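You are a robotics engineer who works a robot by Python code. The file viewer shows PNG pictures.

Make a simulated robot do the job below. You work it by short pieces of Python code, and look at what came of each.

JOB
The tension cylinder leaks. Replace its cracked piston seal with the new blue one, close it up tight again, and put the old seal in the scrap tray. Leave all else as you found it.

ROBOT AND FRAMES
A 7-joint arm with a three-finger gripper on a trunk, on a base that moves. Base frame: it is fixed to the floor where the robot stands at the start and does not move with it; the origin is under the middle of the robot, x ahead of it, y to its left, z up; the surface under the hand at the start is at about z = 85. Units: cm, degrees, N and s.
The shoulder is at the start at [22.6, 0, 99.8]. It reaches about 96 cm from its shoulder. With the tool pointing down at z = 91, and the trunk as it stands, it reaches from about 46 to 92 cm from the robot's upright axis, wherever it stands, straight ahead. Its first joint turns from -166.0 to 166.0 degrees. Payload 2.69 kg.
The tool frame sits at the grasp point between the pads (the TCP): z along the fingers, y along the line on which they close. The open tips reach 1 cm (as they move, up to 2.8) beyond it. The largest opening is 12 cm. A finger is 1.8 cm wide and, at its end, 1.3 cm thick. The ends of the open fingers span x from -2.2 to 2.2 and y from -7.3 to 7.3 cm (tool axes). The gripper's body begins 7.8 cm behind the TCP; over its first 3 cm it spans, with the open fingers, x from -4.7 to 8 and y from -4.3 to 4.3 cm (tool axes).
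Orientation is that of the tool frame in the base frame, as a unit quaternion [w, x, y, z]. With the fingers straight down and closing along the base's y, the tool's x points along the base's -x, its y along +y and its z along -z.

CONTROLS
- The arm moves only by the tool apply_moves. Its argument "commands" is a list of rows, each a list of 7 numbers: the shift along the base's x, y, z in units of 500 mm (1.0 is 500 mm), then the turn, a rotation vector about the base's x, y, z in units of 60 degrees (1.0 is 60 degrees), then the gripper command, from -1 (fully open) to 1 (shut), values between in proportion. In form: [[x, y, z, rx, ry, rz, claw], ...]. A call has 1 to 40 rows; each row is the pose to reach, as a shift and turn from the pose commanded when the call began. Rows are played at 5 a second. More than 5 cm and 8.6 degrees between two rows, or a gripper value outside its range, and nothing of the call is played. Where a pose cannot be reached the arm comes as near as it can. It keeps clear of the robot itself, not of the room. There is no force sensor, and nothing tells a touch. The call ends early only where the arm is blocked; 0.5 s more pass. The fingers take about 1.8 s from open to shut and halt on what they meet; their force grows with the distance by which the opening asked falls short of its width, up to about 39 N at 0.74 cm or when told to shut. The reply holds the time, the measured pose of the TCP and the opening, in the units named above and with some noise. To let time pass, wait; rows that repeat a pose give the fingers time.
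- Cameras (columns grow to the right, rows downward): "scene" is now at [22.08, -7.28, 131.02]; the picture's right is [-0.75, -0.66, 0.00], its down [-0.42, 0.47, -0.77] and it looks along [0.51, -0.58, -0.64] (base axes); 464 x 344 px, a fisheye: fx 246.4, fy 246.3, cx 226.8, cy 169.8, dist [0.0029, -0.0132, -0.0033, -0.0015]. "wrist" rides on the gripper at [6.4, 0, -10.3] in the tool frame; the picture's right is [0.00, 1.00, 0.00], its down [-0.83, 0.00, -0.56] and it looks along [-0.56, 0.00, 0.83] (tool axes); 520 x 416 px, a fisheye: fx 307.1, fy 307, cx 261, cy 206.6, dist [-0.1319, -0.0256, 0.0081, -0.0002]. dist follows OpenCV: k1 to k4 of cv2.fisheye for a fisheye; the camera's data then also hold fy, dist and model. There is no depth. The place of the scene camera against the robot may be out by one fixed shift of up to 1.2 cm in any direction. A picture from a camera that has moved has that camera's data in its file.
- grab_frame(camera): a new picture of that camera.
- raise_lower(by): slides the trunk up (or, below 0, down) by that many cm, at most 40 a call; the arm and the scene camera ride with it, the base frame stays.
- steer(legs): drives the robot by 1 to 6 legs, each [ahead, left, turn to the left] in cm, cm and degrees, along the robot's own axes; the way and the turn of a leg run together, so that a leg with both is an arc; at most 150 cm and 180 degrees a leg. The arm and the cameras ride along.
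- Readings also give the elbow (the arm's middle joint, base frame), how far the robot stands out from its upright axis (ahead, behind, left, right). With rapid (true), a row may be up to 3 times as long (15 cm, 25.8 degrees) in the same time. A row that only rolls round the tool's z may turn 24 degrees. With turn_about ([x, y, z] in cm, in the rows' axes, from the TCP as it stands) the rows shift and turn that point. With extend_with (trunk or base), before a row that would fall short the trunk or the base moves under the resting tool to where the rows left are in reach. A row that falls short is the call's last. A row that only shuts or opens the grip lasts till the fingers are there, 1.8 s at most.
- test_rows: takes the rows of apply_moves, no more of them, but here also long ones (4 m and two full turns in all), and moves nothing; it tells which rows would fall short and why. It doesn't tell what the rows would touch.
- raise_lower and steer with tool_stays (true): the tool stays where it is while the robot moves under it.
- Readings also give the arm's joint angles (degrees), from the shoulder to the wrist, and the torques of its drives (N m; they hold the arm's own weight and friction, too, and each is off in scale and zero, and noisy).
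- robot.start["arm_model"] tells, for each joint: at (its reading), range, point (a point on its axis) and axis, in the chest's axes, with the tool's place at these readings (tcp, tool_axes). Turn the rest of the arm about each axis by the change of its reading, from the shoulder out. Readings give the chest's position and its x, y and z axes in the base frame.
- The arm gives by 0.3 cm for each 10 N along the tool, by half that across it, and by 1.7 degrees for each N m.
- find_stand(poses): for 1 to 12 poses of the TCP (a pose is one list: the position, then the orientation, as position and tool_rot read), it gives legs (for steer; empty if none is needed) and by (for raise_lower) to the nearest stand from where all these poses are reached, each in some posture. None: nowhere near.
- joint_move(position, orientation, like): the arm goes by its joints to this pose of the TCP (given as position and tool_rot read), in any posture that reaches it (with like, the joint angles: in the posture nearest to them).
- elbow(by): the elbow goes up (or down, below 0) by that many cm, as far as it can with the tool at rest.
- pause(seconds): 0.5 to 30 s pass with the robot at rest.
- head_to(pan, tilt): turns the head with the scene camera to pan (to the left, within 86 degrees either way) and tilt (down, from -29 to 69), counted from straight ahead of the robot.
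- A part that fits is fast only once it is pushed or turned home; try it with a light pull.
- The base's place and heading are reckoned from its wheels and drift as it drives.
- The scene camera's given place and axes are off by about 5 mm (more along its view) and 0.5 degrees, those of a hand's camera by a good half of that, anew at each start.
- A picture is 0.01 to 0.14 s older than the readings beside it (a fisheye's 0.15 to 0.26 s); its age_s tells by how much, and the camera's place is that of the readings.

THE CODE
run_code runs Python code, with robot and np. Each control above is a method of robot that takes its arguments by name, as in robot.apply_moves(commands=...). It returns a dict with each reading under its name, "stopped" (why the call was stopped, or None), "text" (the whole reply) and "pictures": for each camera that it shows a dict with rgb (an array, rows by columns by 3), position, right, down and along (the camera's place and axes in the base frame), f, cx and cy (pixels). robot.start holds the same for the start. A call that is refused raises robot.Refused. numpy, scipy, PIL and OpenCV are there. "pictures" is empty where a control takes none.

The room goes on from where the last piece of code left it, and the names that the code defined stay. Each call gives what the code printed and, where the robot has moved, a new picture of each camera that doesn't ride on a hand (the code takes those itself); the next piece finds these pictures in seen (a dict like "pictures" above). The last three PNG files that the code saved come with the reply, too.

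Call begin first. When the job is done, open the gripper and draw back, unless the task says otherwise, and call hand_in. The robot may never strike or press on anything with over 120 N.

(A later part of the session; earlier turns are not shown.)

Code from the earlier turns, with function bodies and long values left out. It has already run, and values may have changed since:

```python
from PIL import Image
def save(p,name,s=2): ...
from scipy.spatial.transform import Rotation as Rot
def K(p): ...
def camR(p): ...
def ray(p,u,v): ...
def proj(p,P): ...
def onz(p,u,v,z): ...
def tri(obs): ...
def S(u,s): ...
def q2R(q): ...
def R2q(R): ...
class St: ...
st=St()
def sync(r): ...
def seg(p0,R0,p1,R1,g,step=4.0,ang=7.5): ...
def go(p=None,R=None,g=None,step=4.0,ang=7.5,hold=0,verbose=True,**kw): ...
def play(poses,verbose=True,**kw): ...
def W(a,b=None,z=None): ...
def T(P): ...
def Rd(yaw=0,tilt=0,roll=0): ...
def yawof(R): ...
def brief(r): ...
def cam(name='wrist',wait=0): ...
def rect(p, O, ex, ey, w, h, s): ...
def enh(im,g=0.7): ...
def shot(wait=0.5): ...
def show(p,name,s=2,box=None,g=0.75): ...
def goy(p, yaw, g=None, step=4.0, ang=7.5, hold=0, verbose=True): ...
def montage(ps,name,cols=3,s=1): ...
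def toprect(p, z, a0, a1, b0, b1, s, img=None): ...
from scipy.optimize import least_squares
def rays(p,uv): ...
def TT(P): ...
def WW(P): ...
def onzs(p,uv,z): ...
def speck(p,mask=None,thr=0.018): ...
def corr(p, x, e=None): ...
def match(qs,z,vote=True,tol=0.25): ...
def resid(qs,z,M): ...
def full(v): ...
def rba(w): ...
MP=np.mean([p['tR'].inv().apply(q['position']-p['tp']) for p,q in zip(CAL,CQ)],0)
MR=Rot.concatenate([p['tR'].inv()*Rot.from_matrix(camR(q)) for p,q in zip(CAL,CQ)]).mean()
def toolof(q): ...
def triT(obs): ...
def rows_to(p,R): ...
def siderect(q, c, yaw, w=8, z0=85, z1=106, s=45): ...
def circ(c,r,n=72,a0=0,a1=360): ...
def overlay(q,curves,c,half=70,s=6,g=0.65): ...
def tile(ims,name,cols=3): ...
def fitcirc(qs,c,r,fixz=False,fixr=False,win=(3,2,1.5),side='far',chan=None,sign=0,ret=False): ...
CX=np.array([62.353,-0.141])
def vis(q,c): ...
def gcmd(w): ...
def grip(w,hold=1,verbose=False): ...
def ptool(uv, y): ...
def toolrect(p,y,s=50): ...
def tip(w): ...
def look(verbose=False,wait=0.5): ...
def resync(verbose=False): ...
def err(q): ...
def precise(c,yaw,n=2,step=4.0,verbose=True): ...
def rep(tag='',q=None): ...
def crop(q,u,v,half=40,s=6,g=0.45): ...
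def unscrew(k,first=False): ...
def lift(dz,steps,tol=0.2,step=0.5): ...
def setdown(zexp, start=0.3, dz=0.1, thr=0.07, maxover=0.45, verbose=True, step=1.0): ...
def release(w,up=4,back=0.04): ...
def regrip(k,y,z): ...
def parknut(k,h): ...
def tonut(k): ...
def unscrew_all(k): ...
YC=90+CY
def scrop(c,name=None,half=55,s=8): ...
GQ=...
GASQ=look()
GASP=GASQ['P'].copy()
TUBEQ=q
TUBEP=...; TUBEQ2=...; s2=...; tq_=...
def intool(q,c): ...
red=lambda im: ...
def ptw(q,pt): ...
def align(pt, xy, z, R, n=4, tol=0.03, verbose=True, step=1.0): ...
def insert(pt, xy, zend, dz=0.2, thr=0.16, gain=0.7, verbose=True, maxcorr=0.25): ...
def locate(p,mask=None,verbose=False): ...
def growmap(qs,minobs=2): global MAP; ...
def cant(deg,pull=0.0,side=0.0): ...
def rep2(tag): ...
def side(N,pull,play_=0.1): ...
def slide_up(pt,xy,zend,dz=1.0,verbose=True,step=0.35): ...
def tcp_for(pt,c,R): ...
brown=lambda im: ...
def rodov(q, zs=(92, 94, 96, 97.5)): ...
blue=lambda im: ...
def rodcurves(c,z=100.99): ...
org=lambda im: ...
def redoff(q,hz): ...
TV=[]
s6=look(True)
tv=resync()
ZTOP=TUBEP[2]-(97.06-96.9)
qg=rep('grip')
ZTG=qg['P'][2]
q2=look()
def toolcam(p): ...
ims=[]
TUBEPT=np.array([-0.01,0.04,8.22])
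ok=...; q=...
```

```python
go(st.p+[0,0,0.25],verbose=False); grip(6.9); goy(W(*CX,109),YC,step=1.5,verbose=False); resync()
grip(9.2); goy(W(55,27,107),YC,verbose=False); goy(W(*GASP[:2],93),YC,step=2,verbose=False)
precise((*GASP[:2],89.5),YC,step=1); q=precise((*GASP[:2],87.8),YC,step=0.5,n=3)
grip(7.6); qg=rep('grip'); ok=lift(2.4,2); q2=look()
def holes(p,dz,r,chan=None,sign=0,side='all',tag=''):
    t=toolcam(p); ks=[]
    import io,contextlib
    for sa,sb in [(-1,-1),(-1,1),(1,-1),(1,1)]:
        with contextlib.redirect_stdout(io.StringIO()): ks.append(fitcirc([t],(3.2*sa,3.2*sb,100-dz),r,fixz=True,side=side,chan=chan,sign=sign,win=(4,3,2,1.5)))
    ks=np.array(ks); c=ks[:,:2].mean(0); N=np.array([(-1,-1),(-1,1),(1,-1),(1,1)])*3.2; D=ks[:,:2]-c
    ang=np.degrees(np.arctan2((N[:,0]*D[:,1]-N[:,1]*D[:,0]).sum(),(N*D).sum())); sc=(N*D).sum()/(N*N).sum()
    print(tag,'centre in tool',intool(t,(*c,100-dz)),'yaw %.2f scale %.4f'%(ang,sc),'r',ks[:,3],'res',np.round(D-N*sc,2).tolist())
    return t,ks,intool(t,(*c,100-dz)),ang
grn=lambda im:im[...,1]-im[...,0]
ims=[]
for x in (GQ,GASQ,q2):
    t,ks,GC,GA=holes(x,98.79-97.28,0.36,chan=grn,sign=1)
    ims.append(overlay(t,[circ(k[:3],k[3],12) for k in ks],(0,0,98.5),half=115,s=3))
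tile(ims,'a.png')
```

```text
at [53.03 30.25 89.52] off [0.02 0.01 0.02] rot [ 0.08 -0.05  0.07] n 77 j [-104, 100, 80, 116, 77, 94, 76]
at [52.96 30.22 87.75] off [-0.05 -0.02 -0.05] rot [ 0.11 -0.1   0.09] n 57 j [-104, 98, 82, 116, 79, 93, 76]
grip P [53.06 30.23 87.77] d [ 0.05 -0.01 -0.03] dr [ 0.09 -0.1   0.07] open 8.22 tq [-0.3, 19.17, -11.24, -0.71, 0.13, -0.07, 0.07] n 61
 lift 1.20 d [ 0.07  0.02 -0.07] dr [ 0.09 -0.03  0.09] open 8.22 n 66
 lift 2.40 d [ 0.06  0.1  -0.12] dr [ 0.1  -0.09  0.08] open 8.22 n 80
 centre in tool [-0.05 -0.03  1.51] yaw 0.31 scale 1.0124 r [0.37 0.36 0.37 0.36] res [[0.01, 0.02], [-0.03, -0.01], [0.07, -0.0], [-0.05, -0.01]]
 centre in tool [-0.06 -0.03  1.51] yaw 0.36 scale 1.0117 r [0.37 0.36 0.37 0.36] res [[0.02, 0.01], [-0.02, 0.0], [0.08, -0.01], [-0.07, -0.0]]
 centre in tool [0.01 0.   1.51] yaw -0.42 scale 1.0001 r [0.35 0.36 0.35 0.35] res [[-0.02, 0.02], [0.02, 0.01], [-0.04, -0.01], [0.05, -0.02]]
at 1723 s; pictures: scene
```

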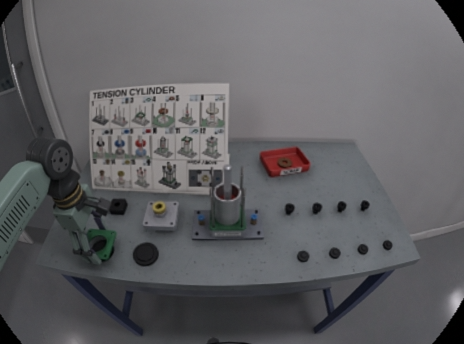

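```python
NH=np.array([(-1,-1,0),(-1,1,0),(1,-1,0),(1,1,0)])*3.2
def pose4(t,ks,dz):
    uv=proj(t,WW(ks[:,:3]))
    def f(x):
        P=Rot.from_rotvec(np.radians(x[3:])).apply(NH)+x[:3]; return np.r_[(proj(t,WW(P))-uv).ravel(),x[3]*0.3]
    s=least_squares(f,[0,0,100-dz,0,0,0]); print('pose',s.x-[0,0,100,0,0,0],'res',np.abs(s.fun).max().round(2)); return s.x
ims=[]
for x in (qg if False else GQ,q2):
    t,ks,GC,GA=holes(x,1.51,0.36,chan=grn,sign=1); gp=pose4(t,ks,1.51)
    ims.append(overlay(t,[circ(k[:3],k[3],12) for k in ks],(0,0,98.5),half=115,s=3))
tile(ims,'g.png',cols=2)
```

```text
centre in tool [-0.05 -0.03  1.51] yaw 0.31 scale 1.0124 r [0.37 0.36 0.37 0.36] res [[0.01, 0.02], [-0.03, -0.01], [0.07, -0.0], [-0.05, -0.01]]
pose [-0.02 -0.01 -1.39 -1.31 -0.41 -0.05] res 0.39
 centre in tool [0.01 0.   1.51] yaw -0.42 scale 1.0001 r [0.35 0.36 0.35 0.35] res [[-0.02, 0.02], [0.02, 0.01], [-0.04, -0.01], [0.05, -0.02]]
pose [-0.01 -0.01 -1.51  0.61 -0.13 -0.25] res 0.18
at 1723 s; pictures: g.png
```

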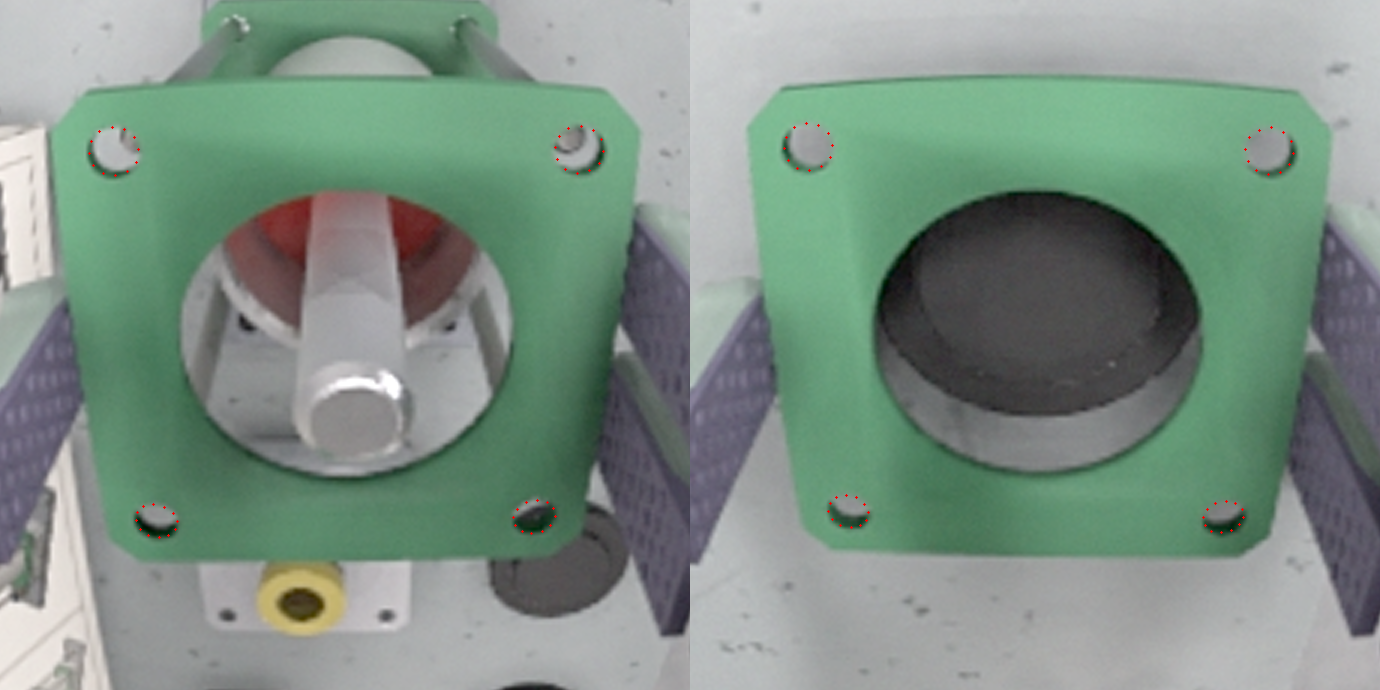

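```python
GPT=np.array([0.01,-0.01,1.7]); RG=Rd(YC+0.25)
goy(W(*GASP[:2],106),YC,step=2.5,verbose=False); goy(W(60,12,109),YC,step=2.5,verbose=False); goy(W(*CX,109),YC,step=2,verbose=False); resync()
goy(W(*CX,104.5),YC,step=1,verbose=False)
q=align(GPT,CX,103.3,RG,step=0.6,n=5); qa=q
q,ok=insert(GPT,CX,102.0,dz=0.15,thr=0.16,gain=0.5); qb=q
if ok: q,ok=insert(GPT,CX,99.3,dz=0.45,thr=0.2,gain=0.5)
if ok: q,ok=insert(GPT,CX,98.5,dz=0.12,thr=0.16,gain=0.5)
tile([overlay(x,[],ptw(x,GPT),half=115,s=2) for x in (qa,qb,q)],'a.png',cols=3); scrop((*CX,96),'b.png',half=35,s=10)
```

```text
aligned e [ 0.02 -0.01] z 103.32 rot [-0.22 -0.16 -0.03] n 74 it 4
  z 103.15 d -0.02 e [ 0.02 -0.02] dr [-0.    0.02  0.03] open 8.22
  z 103.01 d -0.01 e [ 0.06 -0.03] dr [ 0.03 -0.02  0.02] open 8.22
  z 102.84 d -0.03 e [-0.02 -0.01] dr [-0.04  0.02  0.01] open 8.22
  z 102.73 d 0.01 e [ 0.08 -0.02] dr [0.02 0.02 0.02] open 8.22
  z 102.56 d -0.01 e [-0.01 -0.02] dr [-0.01  0.05  0.02] open 8.22
  z 102.40 d -0.02 e [-0.03  0.02] dr [ 0.05 -0.02  0.02] open 8.22
  z 102.29 d 0.02 e [-0.02  0.04] dr [0.01 0.01 0.02] open 8.22
  z 102.14 d 0.02 e [ 0.01 -0.03] dr [ 0.08 -0.04  0.02] open 8.22
  z 101.97 d -0.03 e [0.03 0.08] dr [-0.03  0.   -0.01] open 8.22
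  z 101.54 d -0.01 e [-0.08 -0.02] dr [0.   0.   0.03] open 8.22
  z 101.08 d -0.02 e [0.03 0.03] dr [0.03 0.04 0.02] open 8.22
  z 100.65 d 0.00 e [-0.08  0.01] dr [ 0.02 -0.02  0.01] open 8.22
  z 100.23 d 0.03 e [0.02 0.02] dr [ 0.02 -0.03  0.01] open 8.22
  z 99.83 d 0.08 e [0.04 0.03] dr [ 0.01  0.01 -0.02] open 8.22
  z 99.32 d 0.02 e [-0.07 -0.08] dr [ 0.03 -0.01  0.01] open 8.22
  z 99.20 d 0.02 e [0.04 0.01] dr [0.06 0.02 0.01] open 8.22
  z 99.04 d -0.02 e [0.04 0.02] dr [0.03 0.01 0.01] open 8.22
  z 98.92 d -0.02 e [0.04 0.02] dr [0.01 0.01 0.02] open 8.22
  z 98.88 d 0.06 e [ 0.05 -0.06] dr [ 0.08 -0.11  0.05] open 8.22
  z 98.87 d 0.17 e [0.04 0.01] dr [ 0.13 -0.21 -0.  ] open 8.22
at 1763 s; pictures: scene, a.png, b.png
```

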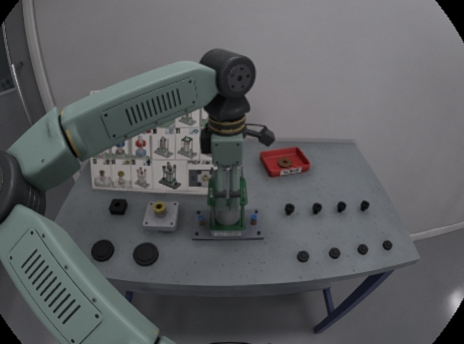

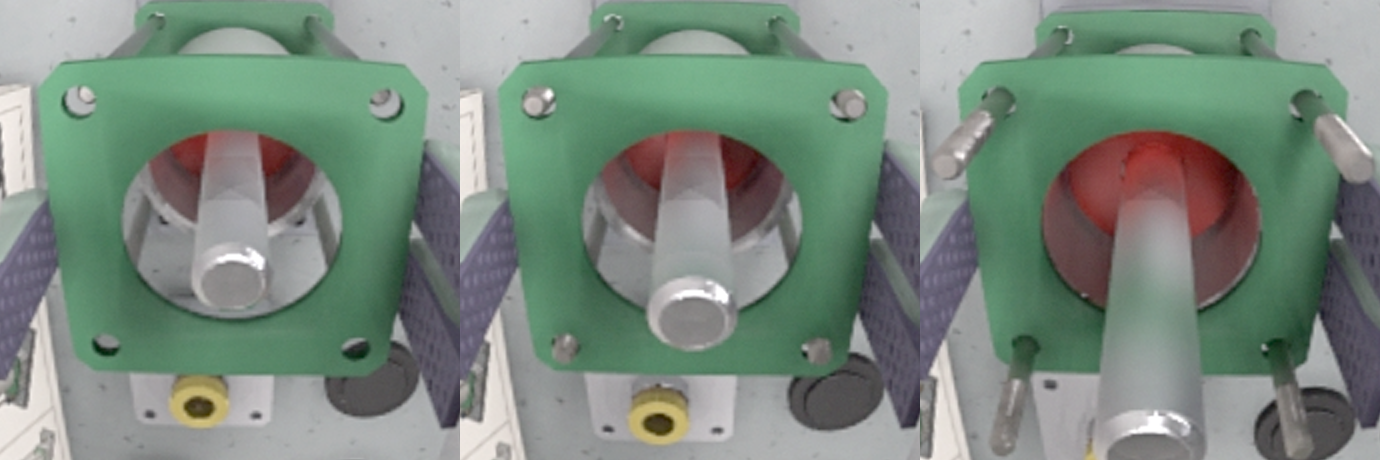

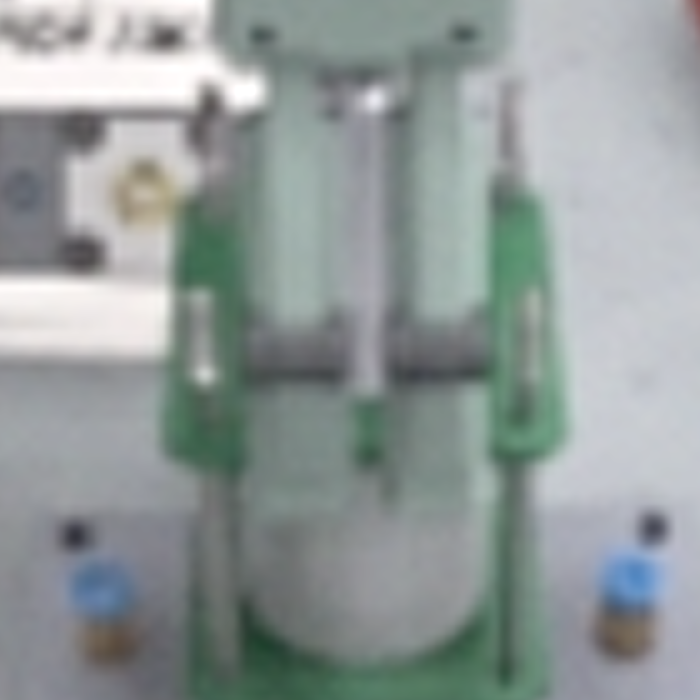

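```python
go(st.p+[0,0,0.12],verbose=False); grip(9.3); goy(W(*CX,109),YC,step=1.5,verbose=False); gv=resync()
goy(W(63.9,16.5,108),YC,verbose=False); goy(W(63.9,16.5,95),YC,step=2,verbose=False); h1=resync()
goy(W(63.9,18.5,93),YC,step=2,verbose=False); h2=look()
ks=np.array([fitcirc([h1,h2],(63.9+3.2*sa,16.48+3.2*sb,87.65),0.35,sign=1,side='far',fixz=True,win=(4,3,2,1.5)) for sa,sb in [(-1,-1),(-1,1),(1,-1),(1,1)]])
HC=ks[:,:2].mean(0); D=ks[:,:2]-HC; HA=np.degrees(np.arctan2((NH[:,0]*D[:,1]-NH[:,1]*D[:,0]).sum(),(NH[:,:2]*D).sum())); print(HC,HA,(NH[:,:2]*D).sum()/(NH**2).sum())
tile([overlay(gv,[],(*CX,97),half=100,s=3),overlay(h2,[circ(k[:3],k[3],12) for k in ks],(*HC,87.6),half=100,s=3)],'a.png',cols=2)
```

```text
circle [60.695, 13.21, 87.65, 0.372] n 63 med 0.06
circle [60.594, 19.635, 87.65, 0.364] n 62 med 0.12
circle [67.121, 13.311, 87.65, 0.379] n 64 med 0.05
circle [67.041, 19.741, 87.65, 0.363] n 62 med 0.09
[63.86 16.47] 0.8641545573390695 1.0050103434187647
at 1772 s; pictures: scene, a.png
```

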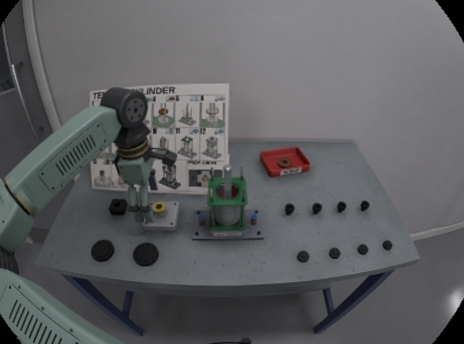

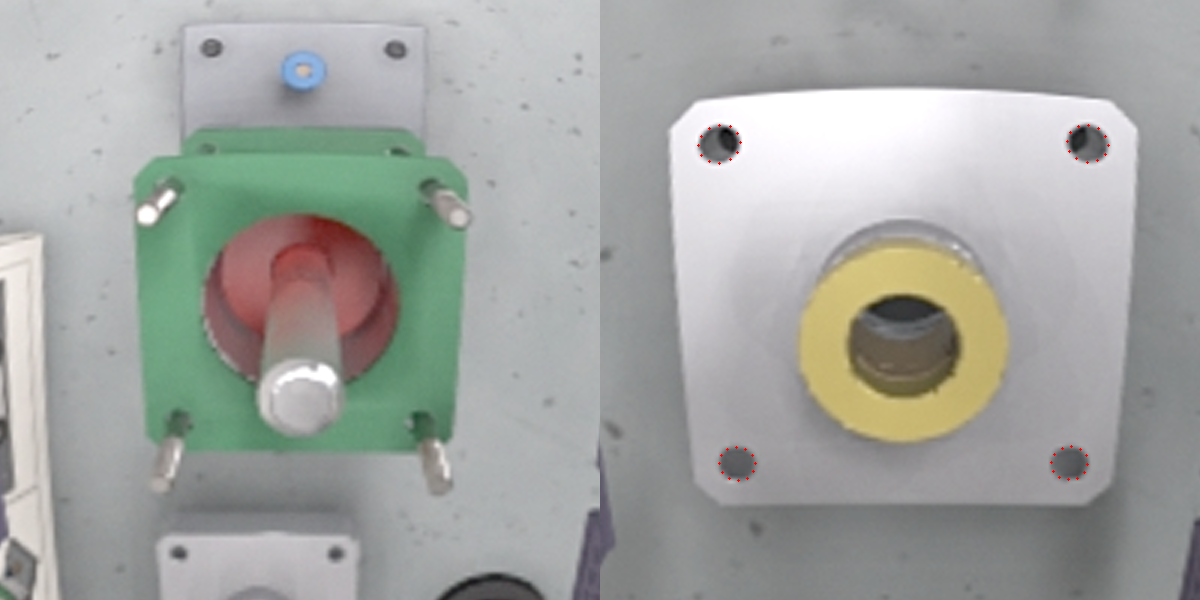

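```python
HY=90+HA
precise((*HC,91.5),HY,step=1); q=precise((*HC,88.4),HY,step=0.6,n=3)
grip(0); qg=rep('grip'); ZHG=qg['P'][2]; ok=lift(2.4,2,tol=0.3); q2=look()
ims=[]
for x in (qg,q2):
    t,ks,HCt,HAt=holes(x,ZHG-87.7,0.365,sign=1,side='far'); hp=pose4(t,ks,ZHG-87.7)
    ims.append(overlay(t,[circ(k[:3],k[3],12) for k in ks],(0,0,99),half=120,s=3))
tile(ims,'h.png',cols=2)
```

```text
at [63.87 16.45 91.43] off [ 0.01 -0.02 -0.07] rot [-0.04  0.02 -0.22] n 64 j [-79, 101, 80, 112, 76, 95, 55]
at [63.83 16.4  88.31] off [-0.03 -0.07 -0.09] rot [ 0.02  0.03 -0.23] n 44 j [-79, 99, 83, 113, 79, 93, 55]
grip P [63.84 16.4  88.33] d [-0.02 -0.07 -0.07] dr [0.04 0.   0.07] open 8.21 tq [-0.27, 19.11, -11.13, -1.45, -0.09, 0.06, 0.07] n 46
 lift 1.20 d [-0.   -0.14 -0.05] dr [-0.02  0.03  0.08] open 8.21 n 53
 lift 2.40 d [-0.05 -0.09 -0.14] dr [-0.01 -0.02  0.08] open 8.21 n 56
 centre in tool [-0.06 -0.    0.63] yaw -0.11 scale 1.0038 r [0.38 0.37 0.37 0.36] res [[-0.0, 0.01], [0.01, 0.01], [-0.0, -0.01], [-0.0, -0.0]]
pose [ 0.03 -0.   -0.58 -0.17  0.07 -0.16] res 0.12
 centre in tool [-0.06 -0.    0.63] yaw -0.11 scale 1.0038 r [0.38 0.37 0.37 0.37] res [[-0.0, 0.01], [0.01, 0.01], [-0.0, -0.01], [-0.0, -0.0]]
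pose [ 0.03 -0.   -0.59 -0.17  0.04 -0.16] res 0.11
at 1786 s; pictures: scene, h.png
```

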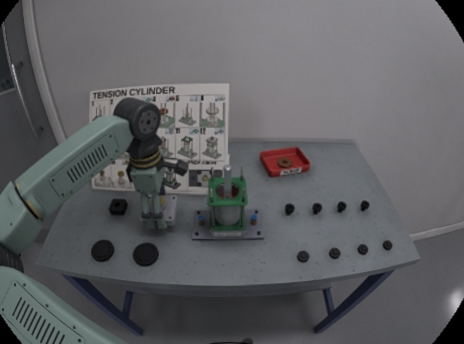

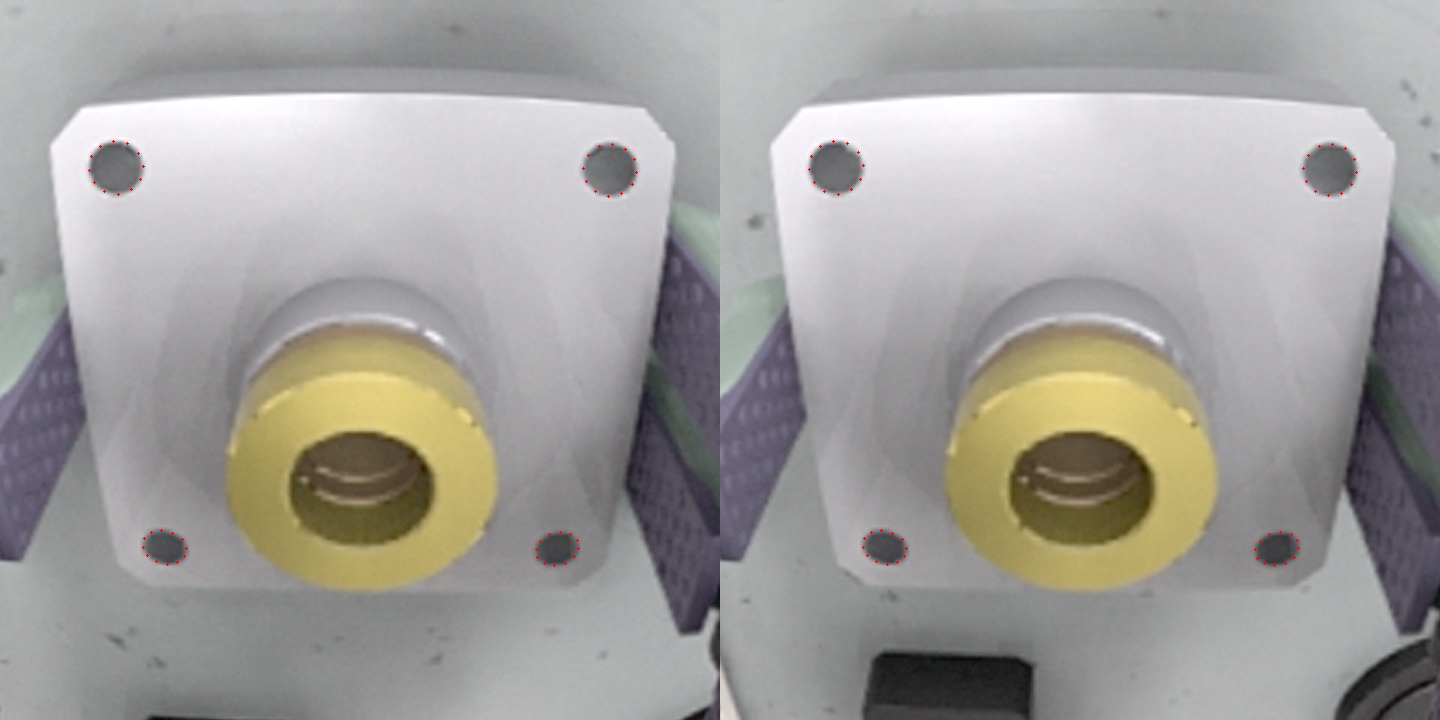

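```python
import inspect
q=rep('now')
HPT=np.array([-0.04,0,2.5])
c=TT(st.p)
goy(W(c[0],c[1],109.2),st.yaw,step=2.5,verbose=False); q=rep('up')
goy(W(CX[0],CX[1],109.2),YC+0.15,step=2.5,verbose=False); q=rep('over')
q=align(HPT,np.array(CX[:2]),108.0,Rd(YC+0.15),n=5)
show(q,'w.png',2)
scrop((*CX[:2],102),'s.png',half=50,s=8)
```

```text
now P [63.8  16.39 90.64] d [-0.06 -0.09 -0.16] dr [-0.09 -0.04  0.07] open 8.21 tq [-0.1, 20.67, -12.67, -2.04, -0.12, 0.06, 0.13] n 53
up P [ 63.79  16.31 109.23] d [-0.07 -0.17  0.03] dr [0.05 0.01 0.08] open 8.21 tq [-0.44, 19.21, -11.42, -3.11, 0.07, -0.1, -0.05] n 43
over P [ 62.33  -0.26 109.41] d [-0.02 -0.12  0.21] dr [0.01 0.   0.2 ] open 8.21 tq [0.04, 16.7, -11.16, -4.02, -0.01, -0.07, -0.02] n 62
aligned e [-0.05 -0.05] z 107.97 rot [ 0.03 -0.07  0.17] n 65 it 4
at 1797 s; pictures: scene, w.png, s.png
```

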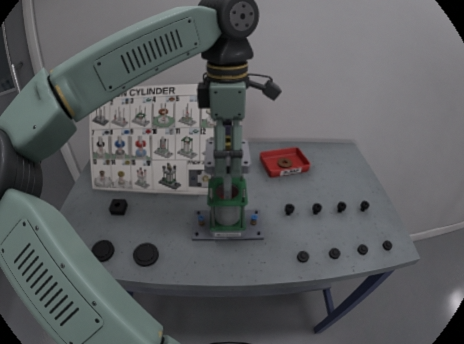

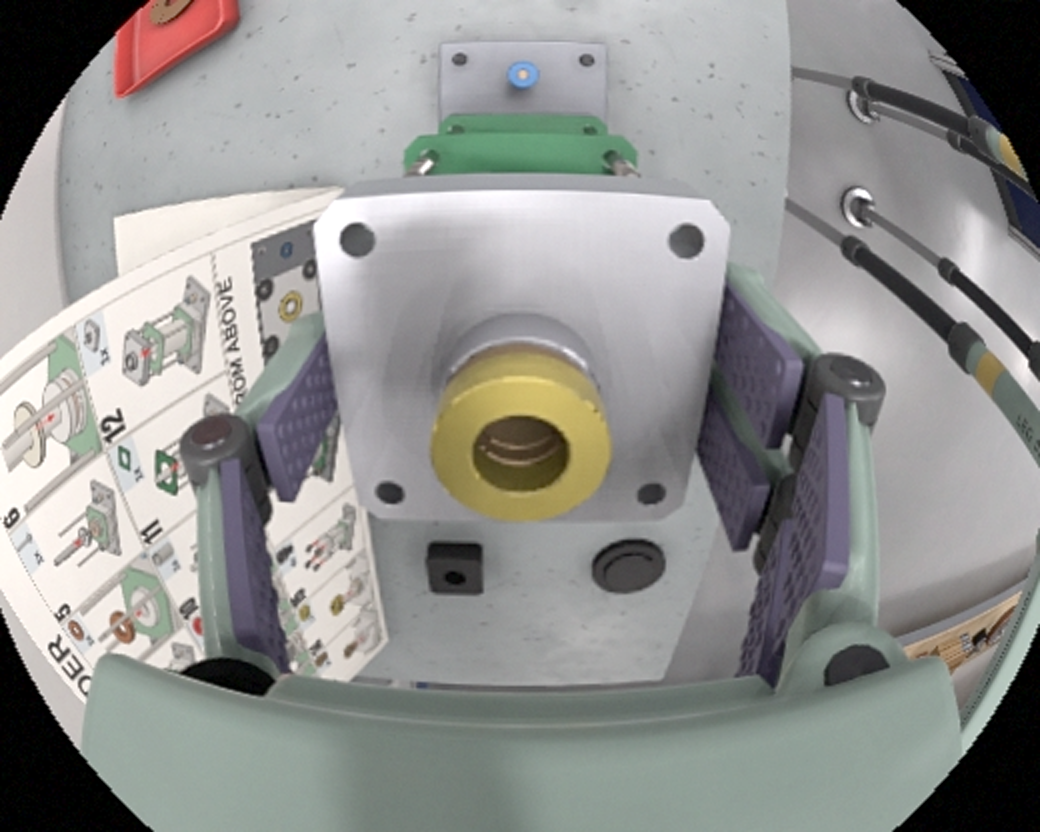

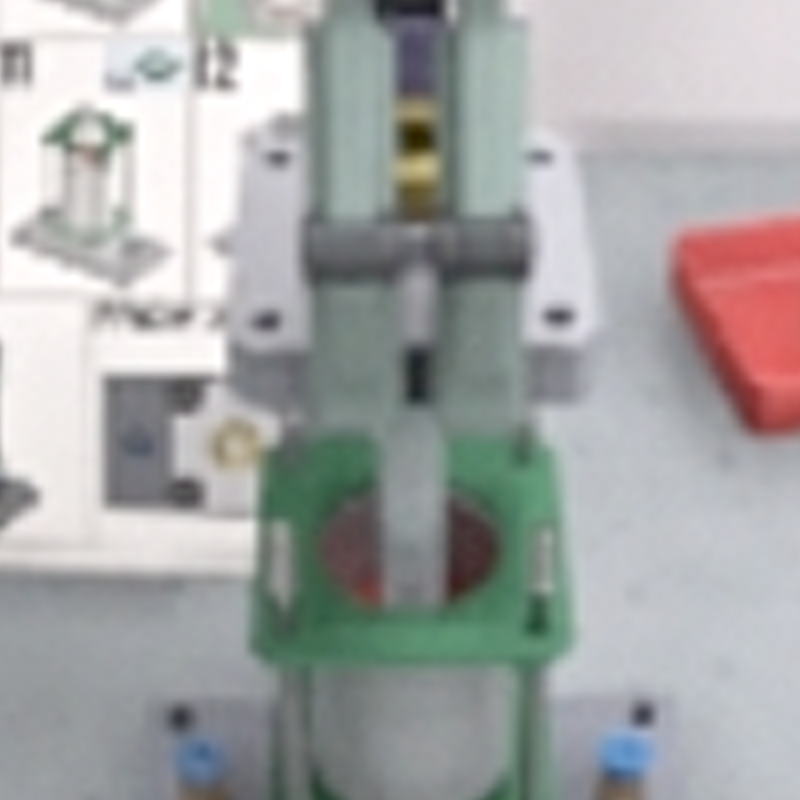

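```python
XY=np.array(CX[:2])
q,ok=insert(HPT,XY,106.0,dz=0.2)
print(ok); show(q,'w.png',2)
```

```text
z 107.81 d 0.03 e [ 0.03 -0.04] dr [-0.03  0.09 -0.01] open 8.21
  z 107.60 d 0.03 e [ 0. -0.] dr [ 0.    0.07 -0.  ] open 8.21
  z 107.42 d 0.05 e [ 0.05 -0.01] dr [ 0.01  0.11 -0.02] open 8.21
  z 107.21 d 0.04 e [ 0.01 -0.03] dr [ 0.03  0.1  -0.01] open 8.21
  z 107.00 d 0.03 e [-0.08 -0.03] dr [0.02 0.1  0.01] open 8.21
  z 106.81 d 0.04 e [-0.04 -0.02] dr [-0.03  0.13 -0.  ] open 8.21
  z 106.63 d 0.06 e [-0.04  0.08] dr [-0.03  0.03  0.01] open 8.21
  z 106.41 d 0.04 e [ 0.02 -0.03] dr [0.01 0.01 0.01] open 8.21
  z 106.24 d 0.07 e [0.06 0.06] dr [0.04 0.   0.02] open 8.21
  z 106.09 d 0.09 e [ 0.   -0.04] dr [0.04 0.01 0.01] open 8.21
True
at 1810 s; pictures: scene, w.png
```

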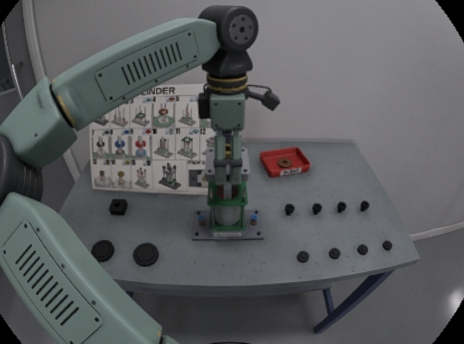

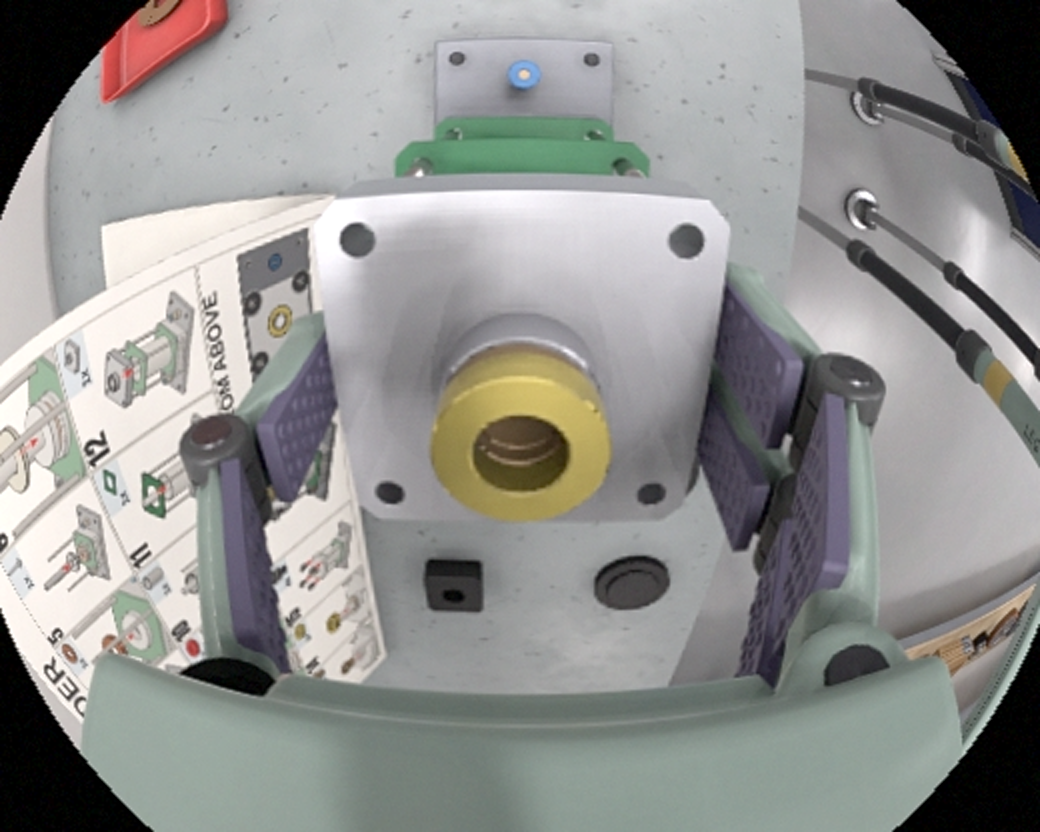

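```python
q,ok=insert(HPT,XY,103.7,dz=0.25,thr=0.2)
print(ok); show(q,'w.png',2); scrop((*CX[:2],100),'s.png',half=50,s=8)
```

```text
z 105.75 d 0.00 e [-0.05 -0.03] dr [-0.    0.06  0.01] open 8.21
  z 105.56 d 0.06 e [ 0.03 -0.02] dr [-0.02  0.07  0.01] open 8.21
  z 105.33 d 0.08 e [ 0.04 -0.04] dr [0.03 0.03 0.  ] open 8.21
  z 105.04 d 0.04 e [-0.01  0.09] dr [0.02 0.04 0.02] open 8.21
  z 104.85 d 0.10 e [-0.05 -0.02] dr [-0.05  0.07  0.01] open 8.21
  z 104.54 d 0.04 e [ 0.03 -0.03] dr [0.   0.07 0.03] open 8.21
  z 104.31 d 0.06 e [0.04 0.08] dr [-0.    0.03  0.03] open 8.21
  z 104.02 d 0.02 e [-0.02 -0.02] dr [-0.05  0.07  0.04] open 8.21
  z 103.78 d 0.03 e [ 0.   -0.01] dr [-0.04  0.1   0.02] open 8.21
  z 103.80 d 0.10 e [ 0.01 -0.01] dr [-0.03  0.11  0.03] open 8.21
True
at 1823 s; pictures: scene, w.png, s.png
```

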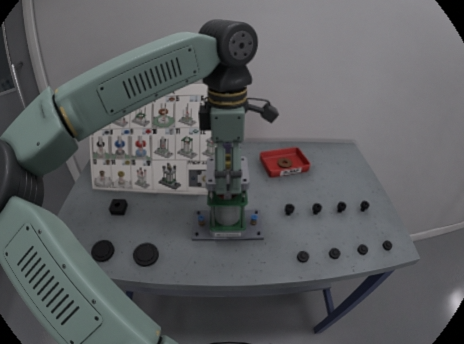

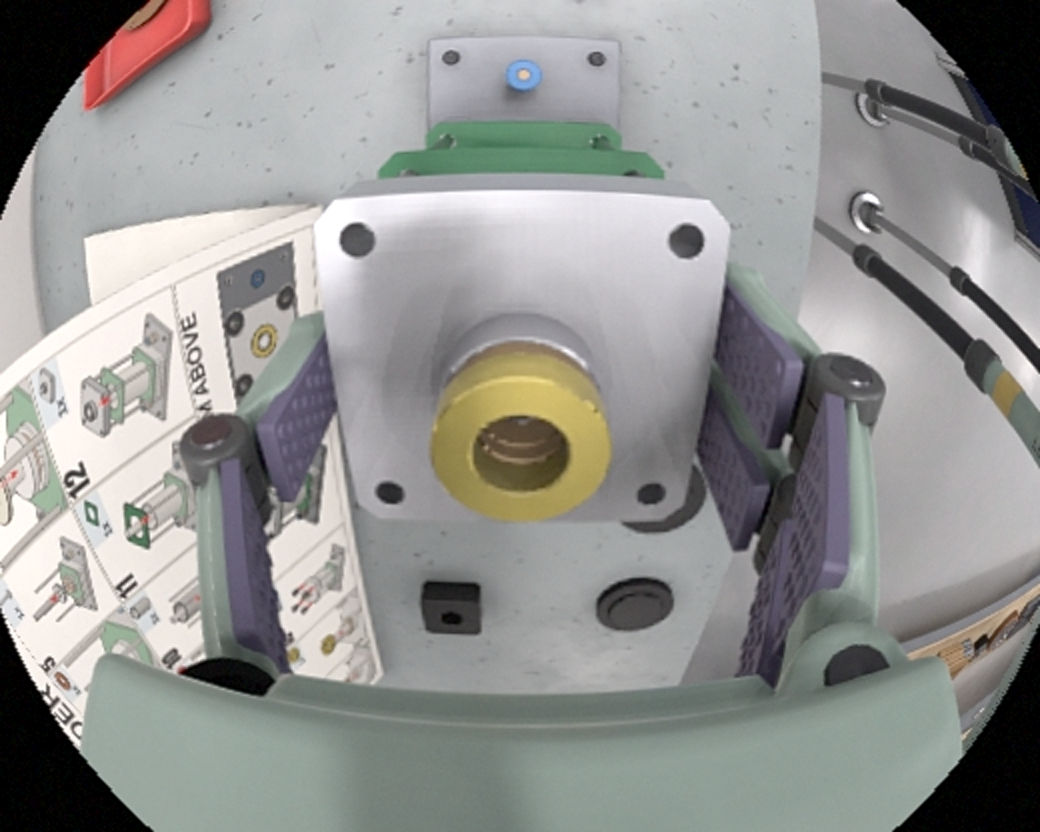

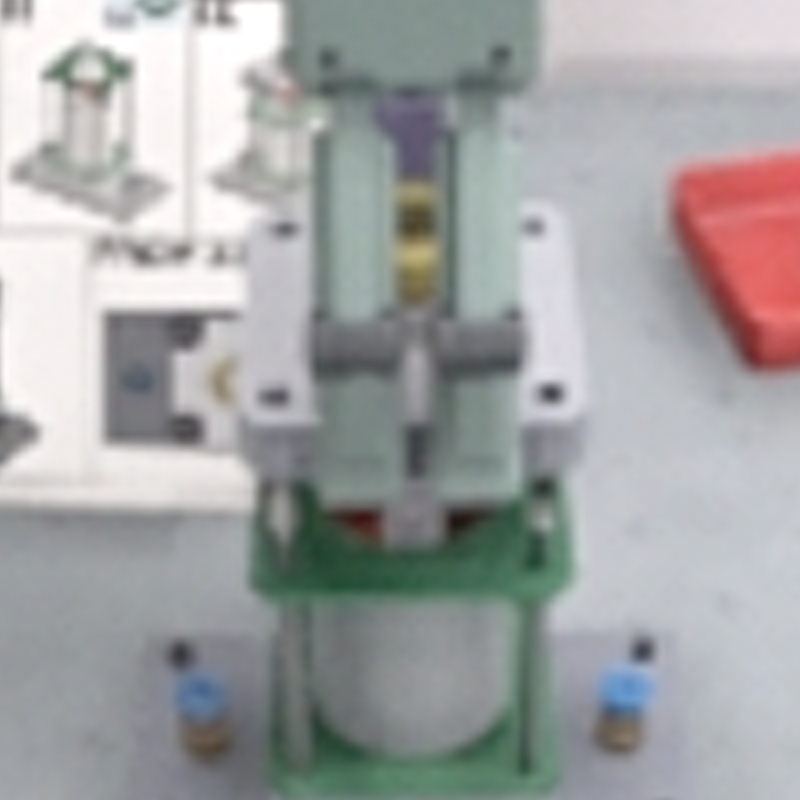

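```python
print(yawof(q['R']))
q,ok=insert(HPT,XY,102.5,dz=0.15,thr=0.2)
if ok: q,ok=insert(HPT,XY,100.8,dz=0.3,thr=0.2)
print(ok); show(q,'w.png',2); scrop((*CX[:2],100),'s.png',half=50,s=8)
```

```text
90.91437422199306
  z 103.55 d 0.00 e [ 0.02 -0.02] dr [0.   0.07 0.02] open 8.21
  z 103.45 d 0.05 e [-0.03 -0.03] dr [-0.    0.02  0.02] open 8.21
  z 103.29 d 0.04 e [ 0.01 -0.03] dr [-0.01  0.03  0.02] open 8.21
  z 103.15 d 0.05 e [0.03 0.08] dr [-0.02  0.05  0.03] open 8.21
  z 102.97 d 0.02 e [ 0.02 -0.04] dr [0.   0.03 0.02] open 8.21
  z 102.81 d 0.01 e [-0.01 -0.04] dr [-0.    0.09  0.02] open 8.21
  z 102.64 d -0.01 e [-0.11  0.06] dr [ 0.01 -0.01  0.03] open 8.21
  z 102.47 d -0.03 e [ 0.05 -0.04] dr [-0.01  0.04  0.03] open 8.21
  z 102.10 d -0.10 e [-0.06 -0.03] dr [0.02 0.02 0.02] open 8.21
  z 101.88 d -0.02 e [-0.04 -0.02] dr [-0.03  0.03  0.03] open 8.21
  z 101.59 d -0.01 e [ 0.06 -0.03] dr [-0.01  0.03 -0.02] open 8.21
  z 101.40 d 0.10 e [0.04 0.03] dr [-0.12 -0.04  0.02] open 8.21
  z 101.00 d 0.00 e [-0.01  0.03] dr [-0.02  0.07  0.02] open 8.21
  z 100.82 d 0.02 e [0.02 0.03] dr [-0.03  0.06  0.04] open 8.21
True
at 1842 s; pictures: scene, w.png, s.png
```

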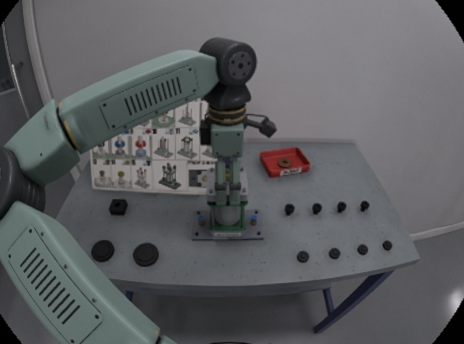

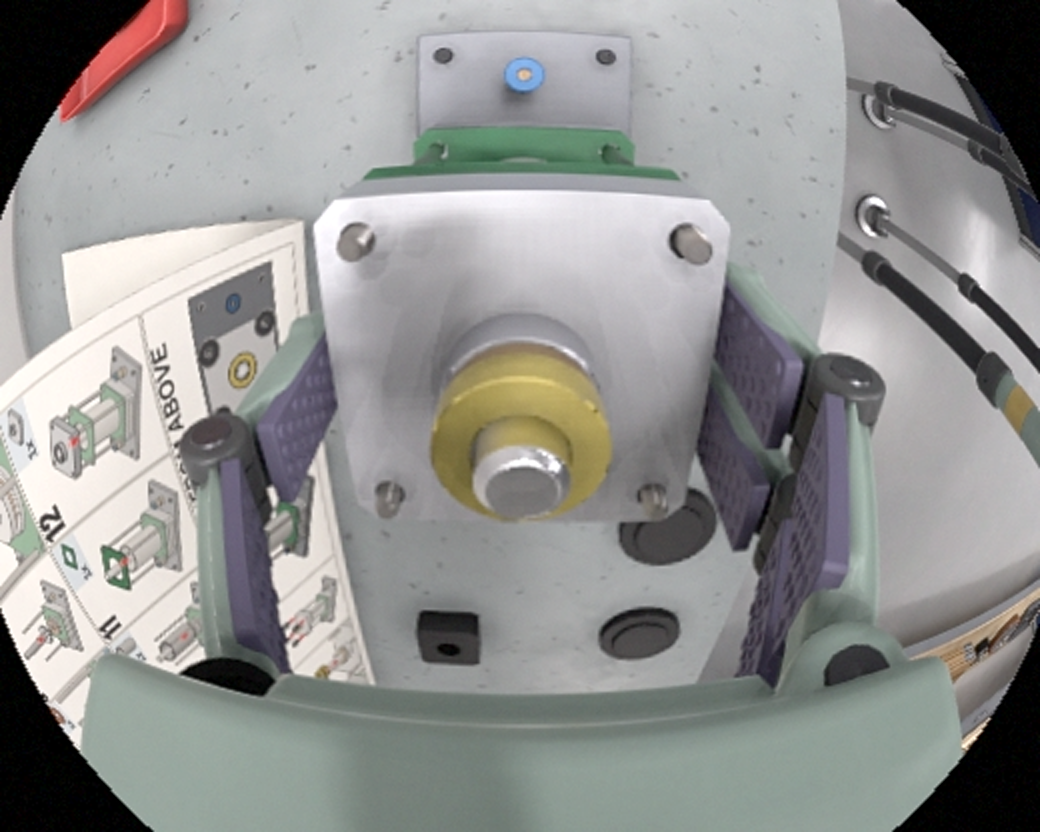

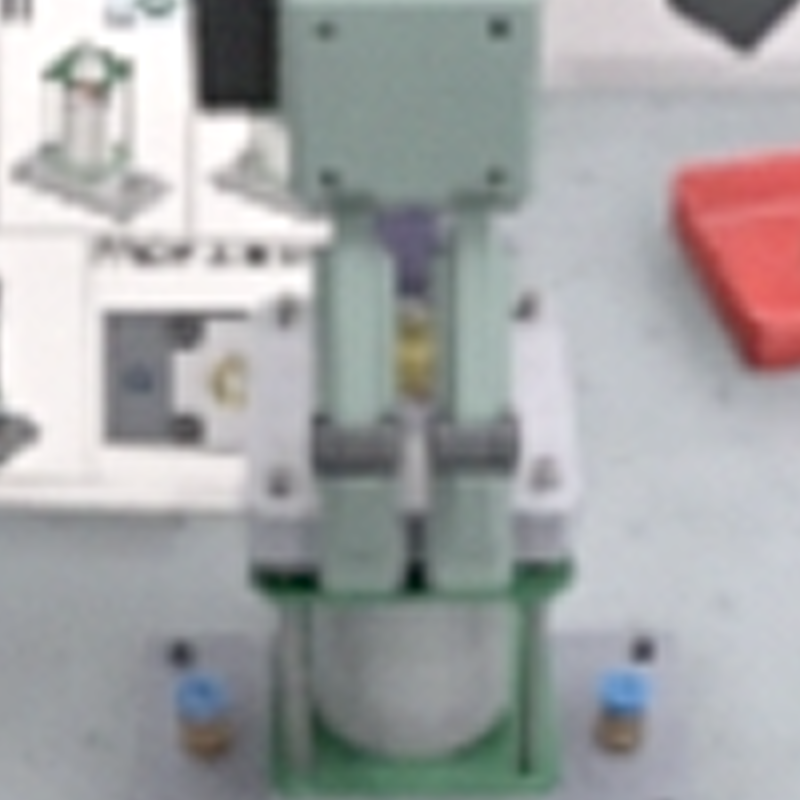

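```python
q,ok=insert(HPT,XY,99.3,dz=0.12,thr=0.22)
print(ok); rep('seat'); show(q,'w.png',2); scrop((*CX[:2],100),'s.png',half=50,s=8)
```

```text
z 100.69 d 0.01 e [0.03 0.03] dr [-0.03  0.03  0.02] open 8.21
  z 100.56 d -0.00 e [0.05 0.02] dr [0.01 0.09 0.01] open 8.21
  z 100.53 d 0.09 e [-0.05  0.02] dr [0.   0.03 0.02] open 8.21
  z 100.39 d 0.07 e [-0.02 -0.07] dr [0.   0.04 0.02] open 8.21
  z 100.30 d 0.10 e [0.03 0.03] dr [0.   0.01 0.01] open 8.21
  z 100.14 d 0.06 e [-0.04  0.03] dr [-0.01  0.01  0.02] open 8.21
  z 100.01 d 0.05 e [-0.01  0.03] dr [0.02 0.04 0.  ] open 8.21
  z 99.87 d 0.03 e [0.   0.03] dr [0.01 0.03 0.03] open 8.21
  z 99.81 d 0.09 e [ 0.03 -0.05] dr [-0.01  0.05  0.02] open 8.21
  z 99.75 d 0.15 e [-0.05 -0.05] dr [-0.   -0.    0.02] open 8.21
  z 99.76 d 0.28 e [-0.06 -0.04] dr [-0.09 -0.03  0.01] open 8.21
False
seat P [62.31 -0.2  99.76] d [ 0.01 -0.01  0.28] dr [-0.12 -0.    0.01] open 8.21 tq [-0.2, 15.81, -8.11, -2.82, 0.41, 0.49, -0.03] n 78
at 1857 s; pictures: scene, w.png, s.png
```

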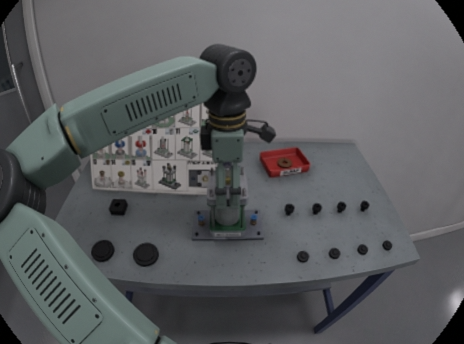

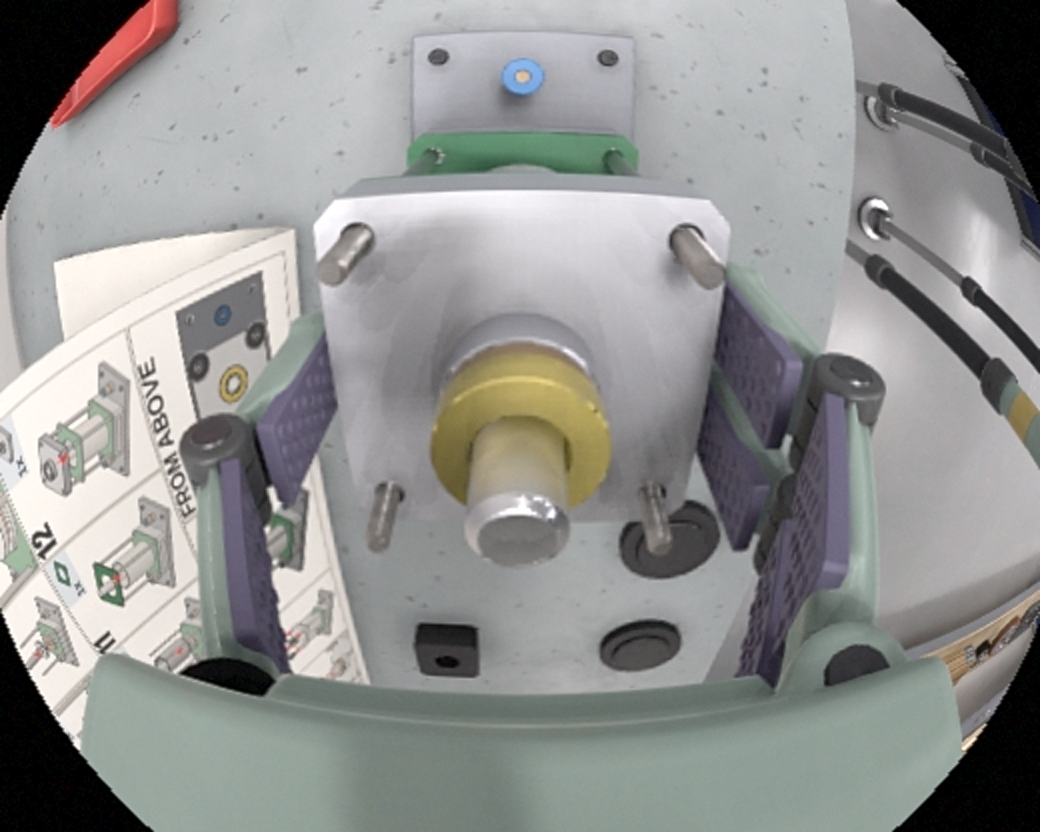

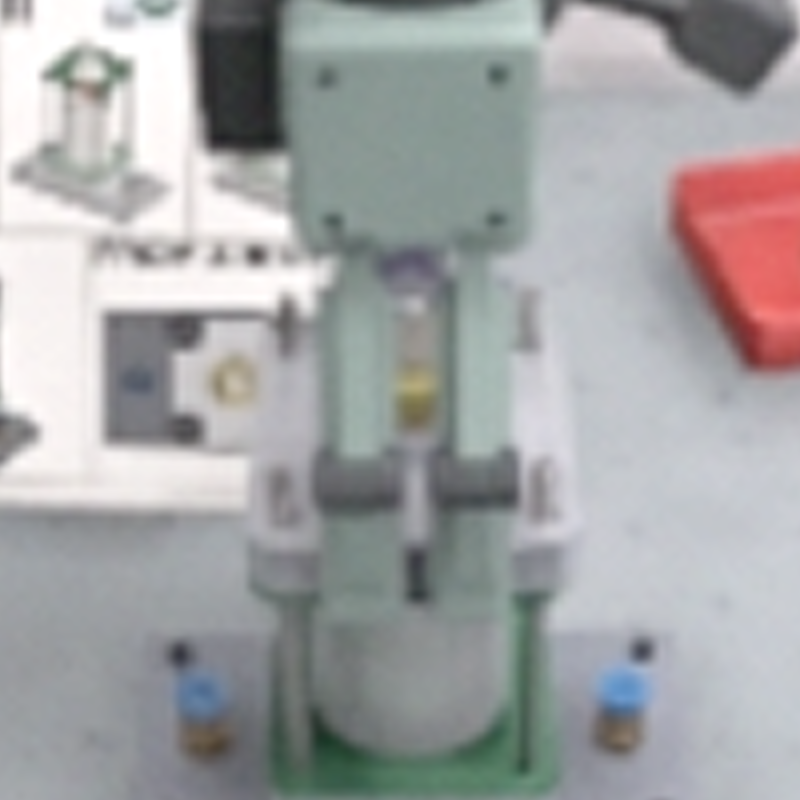

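```python
c=TT(st.p); go(W(c[0],c[1],99.2),step=0.15,verbose=False); rep('press')
go(W(c[0],c[1],99.72),step=0.2,verbose=False); rep('relax')
grip(9.3); q=rep('open'); HEADHOME=q
goy(W(*XY,103),st.yaw,step=1.0,verbose=False); goy(W(*XY,109),90,step=2,verbose=False); qt=rep('up')
goy(W(61,-13,109),90,verbose=False)
go(W(62.2,-13,100),Rd(90,24),verbose=False); s7=rep('side'); st.yaw=90
show(s7,'w.png',2)
for nm in ['sv','sv2','sv3','s1','s2','s3','s4','s5','s6']:
    o=globals()[nm]
    if isinstance(o,dict): print(nm,o.get('P'),TT(o['position']))
    else: print(nm,type(o),[TT(x['position']) for x in o] if isinstance(o,list) else '')
```

```text
press P [62.31 -0.2  99.75] d [ 0.02 -0.01  0.55] dr [-0.1  -0.01  0.01] open 8.21 tq [-1.11, 14.14, -6.15, -1.46, 0.31, 0.51, 0.13] n 75
relax P [62.32 -0.2  99.76] d [ 0.03 -0.01  0.04] dr [0.02 0.04 0.02] open 8.21 tq [-1.09, 17.44, -11.21, -3.36, 0.07, 0.38, 0.05] n 74
open P [62.32 -0.2  99.76] d [ 0.03 -0.    0.04] dr [-0.02  0.05  0.02] open 9.29 tq [0.1, 17.02, -10.07, -2.68, -0.02, 0.03, 0.06] n 76
up P [ 62.36  -0.1  109.2 ] d [0.   0.04 0.2 ] dr [-0.05 -0.09 -0.09] open 9.29 tq [0.21, 16.53, -9.35, -3.08, 0.08, -0.08, -0.04] n 106
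side P [ 62.23 -12.97 100.13] d [0.03 0.03 0.13] dr [ 0.18 -0.05 -0.19] open 9.29 tq [-0.07, 18.61, -9.67, -2.93, 0.2, 0.78, 0.03] n 98
sv [ 61.91 -14.02 102.94] [ 61.88 -24.76 108.97]
sv2 [ 61.9  -13.92 102.85] [ 61.87 -24.65 108.89]
sv3 [ 62.29 -10.19  93.88] [ 62.25 -20.88 100.  ]
s1 [ 62.09 -13.05 100.27] [ 62.02 -23.24 107.18]
s2 [62.26 -7.84 92.55] [ 62.27 -18.47  98.76]
s3 [61.76 27.56 92.17] [51.72 22.89 97.57]
s4 [61.68 27.6  99.14] [ 51.64  22.95 104.54]
s5 [64.8  29.04 91.89] [55.57 25.72 99.33]
s6 [62.34 -7.6  92.35] [ 62.31 -18.24  98.56]
at 1866 s; pictures: scene, w.png
```

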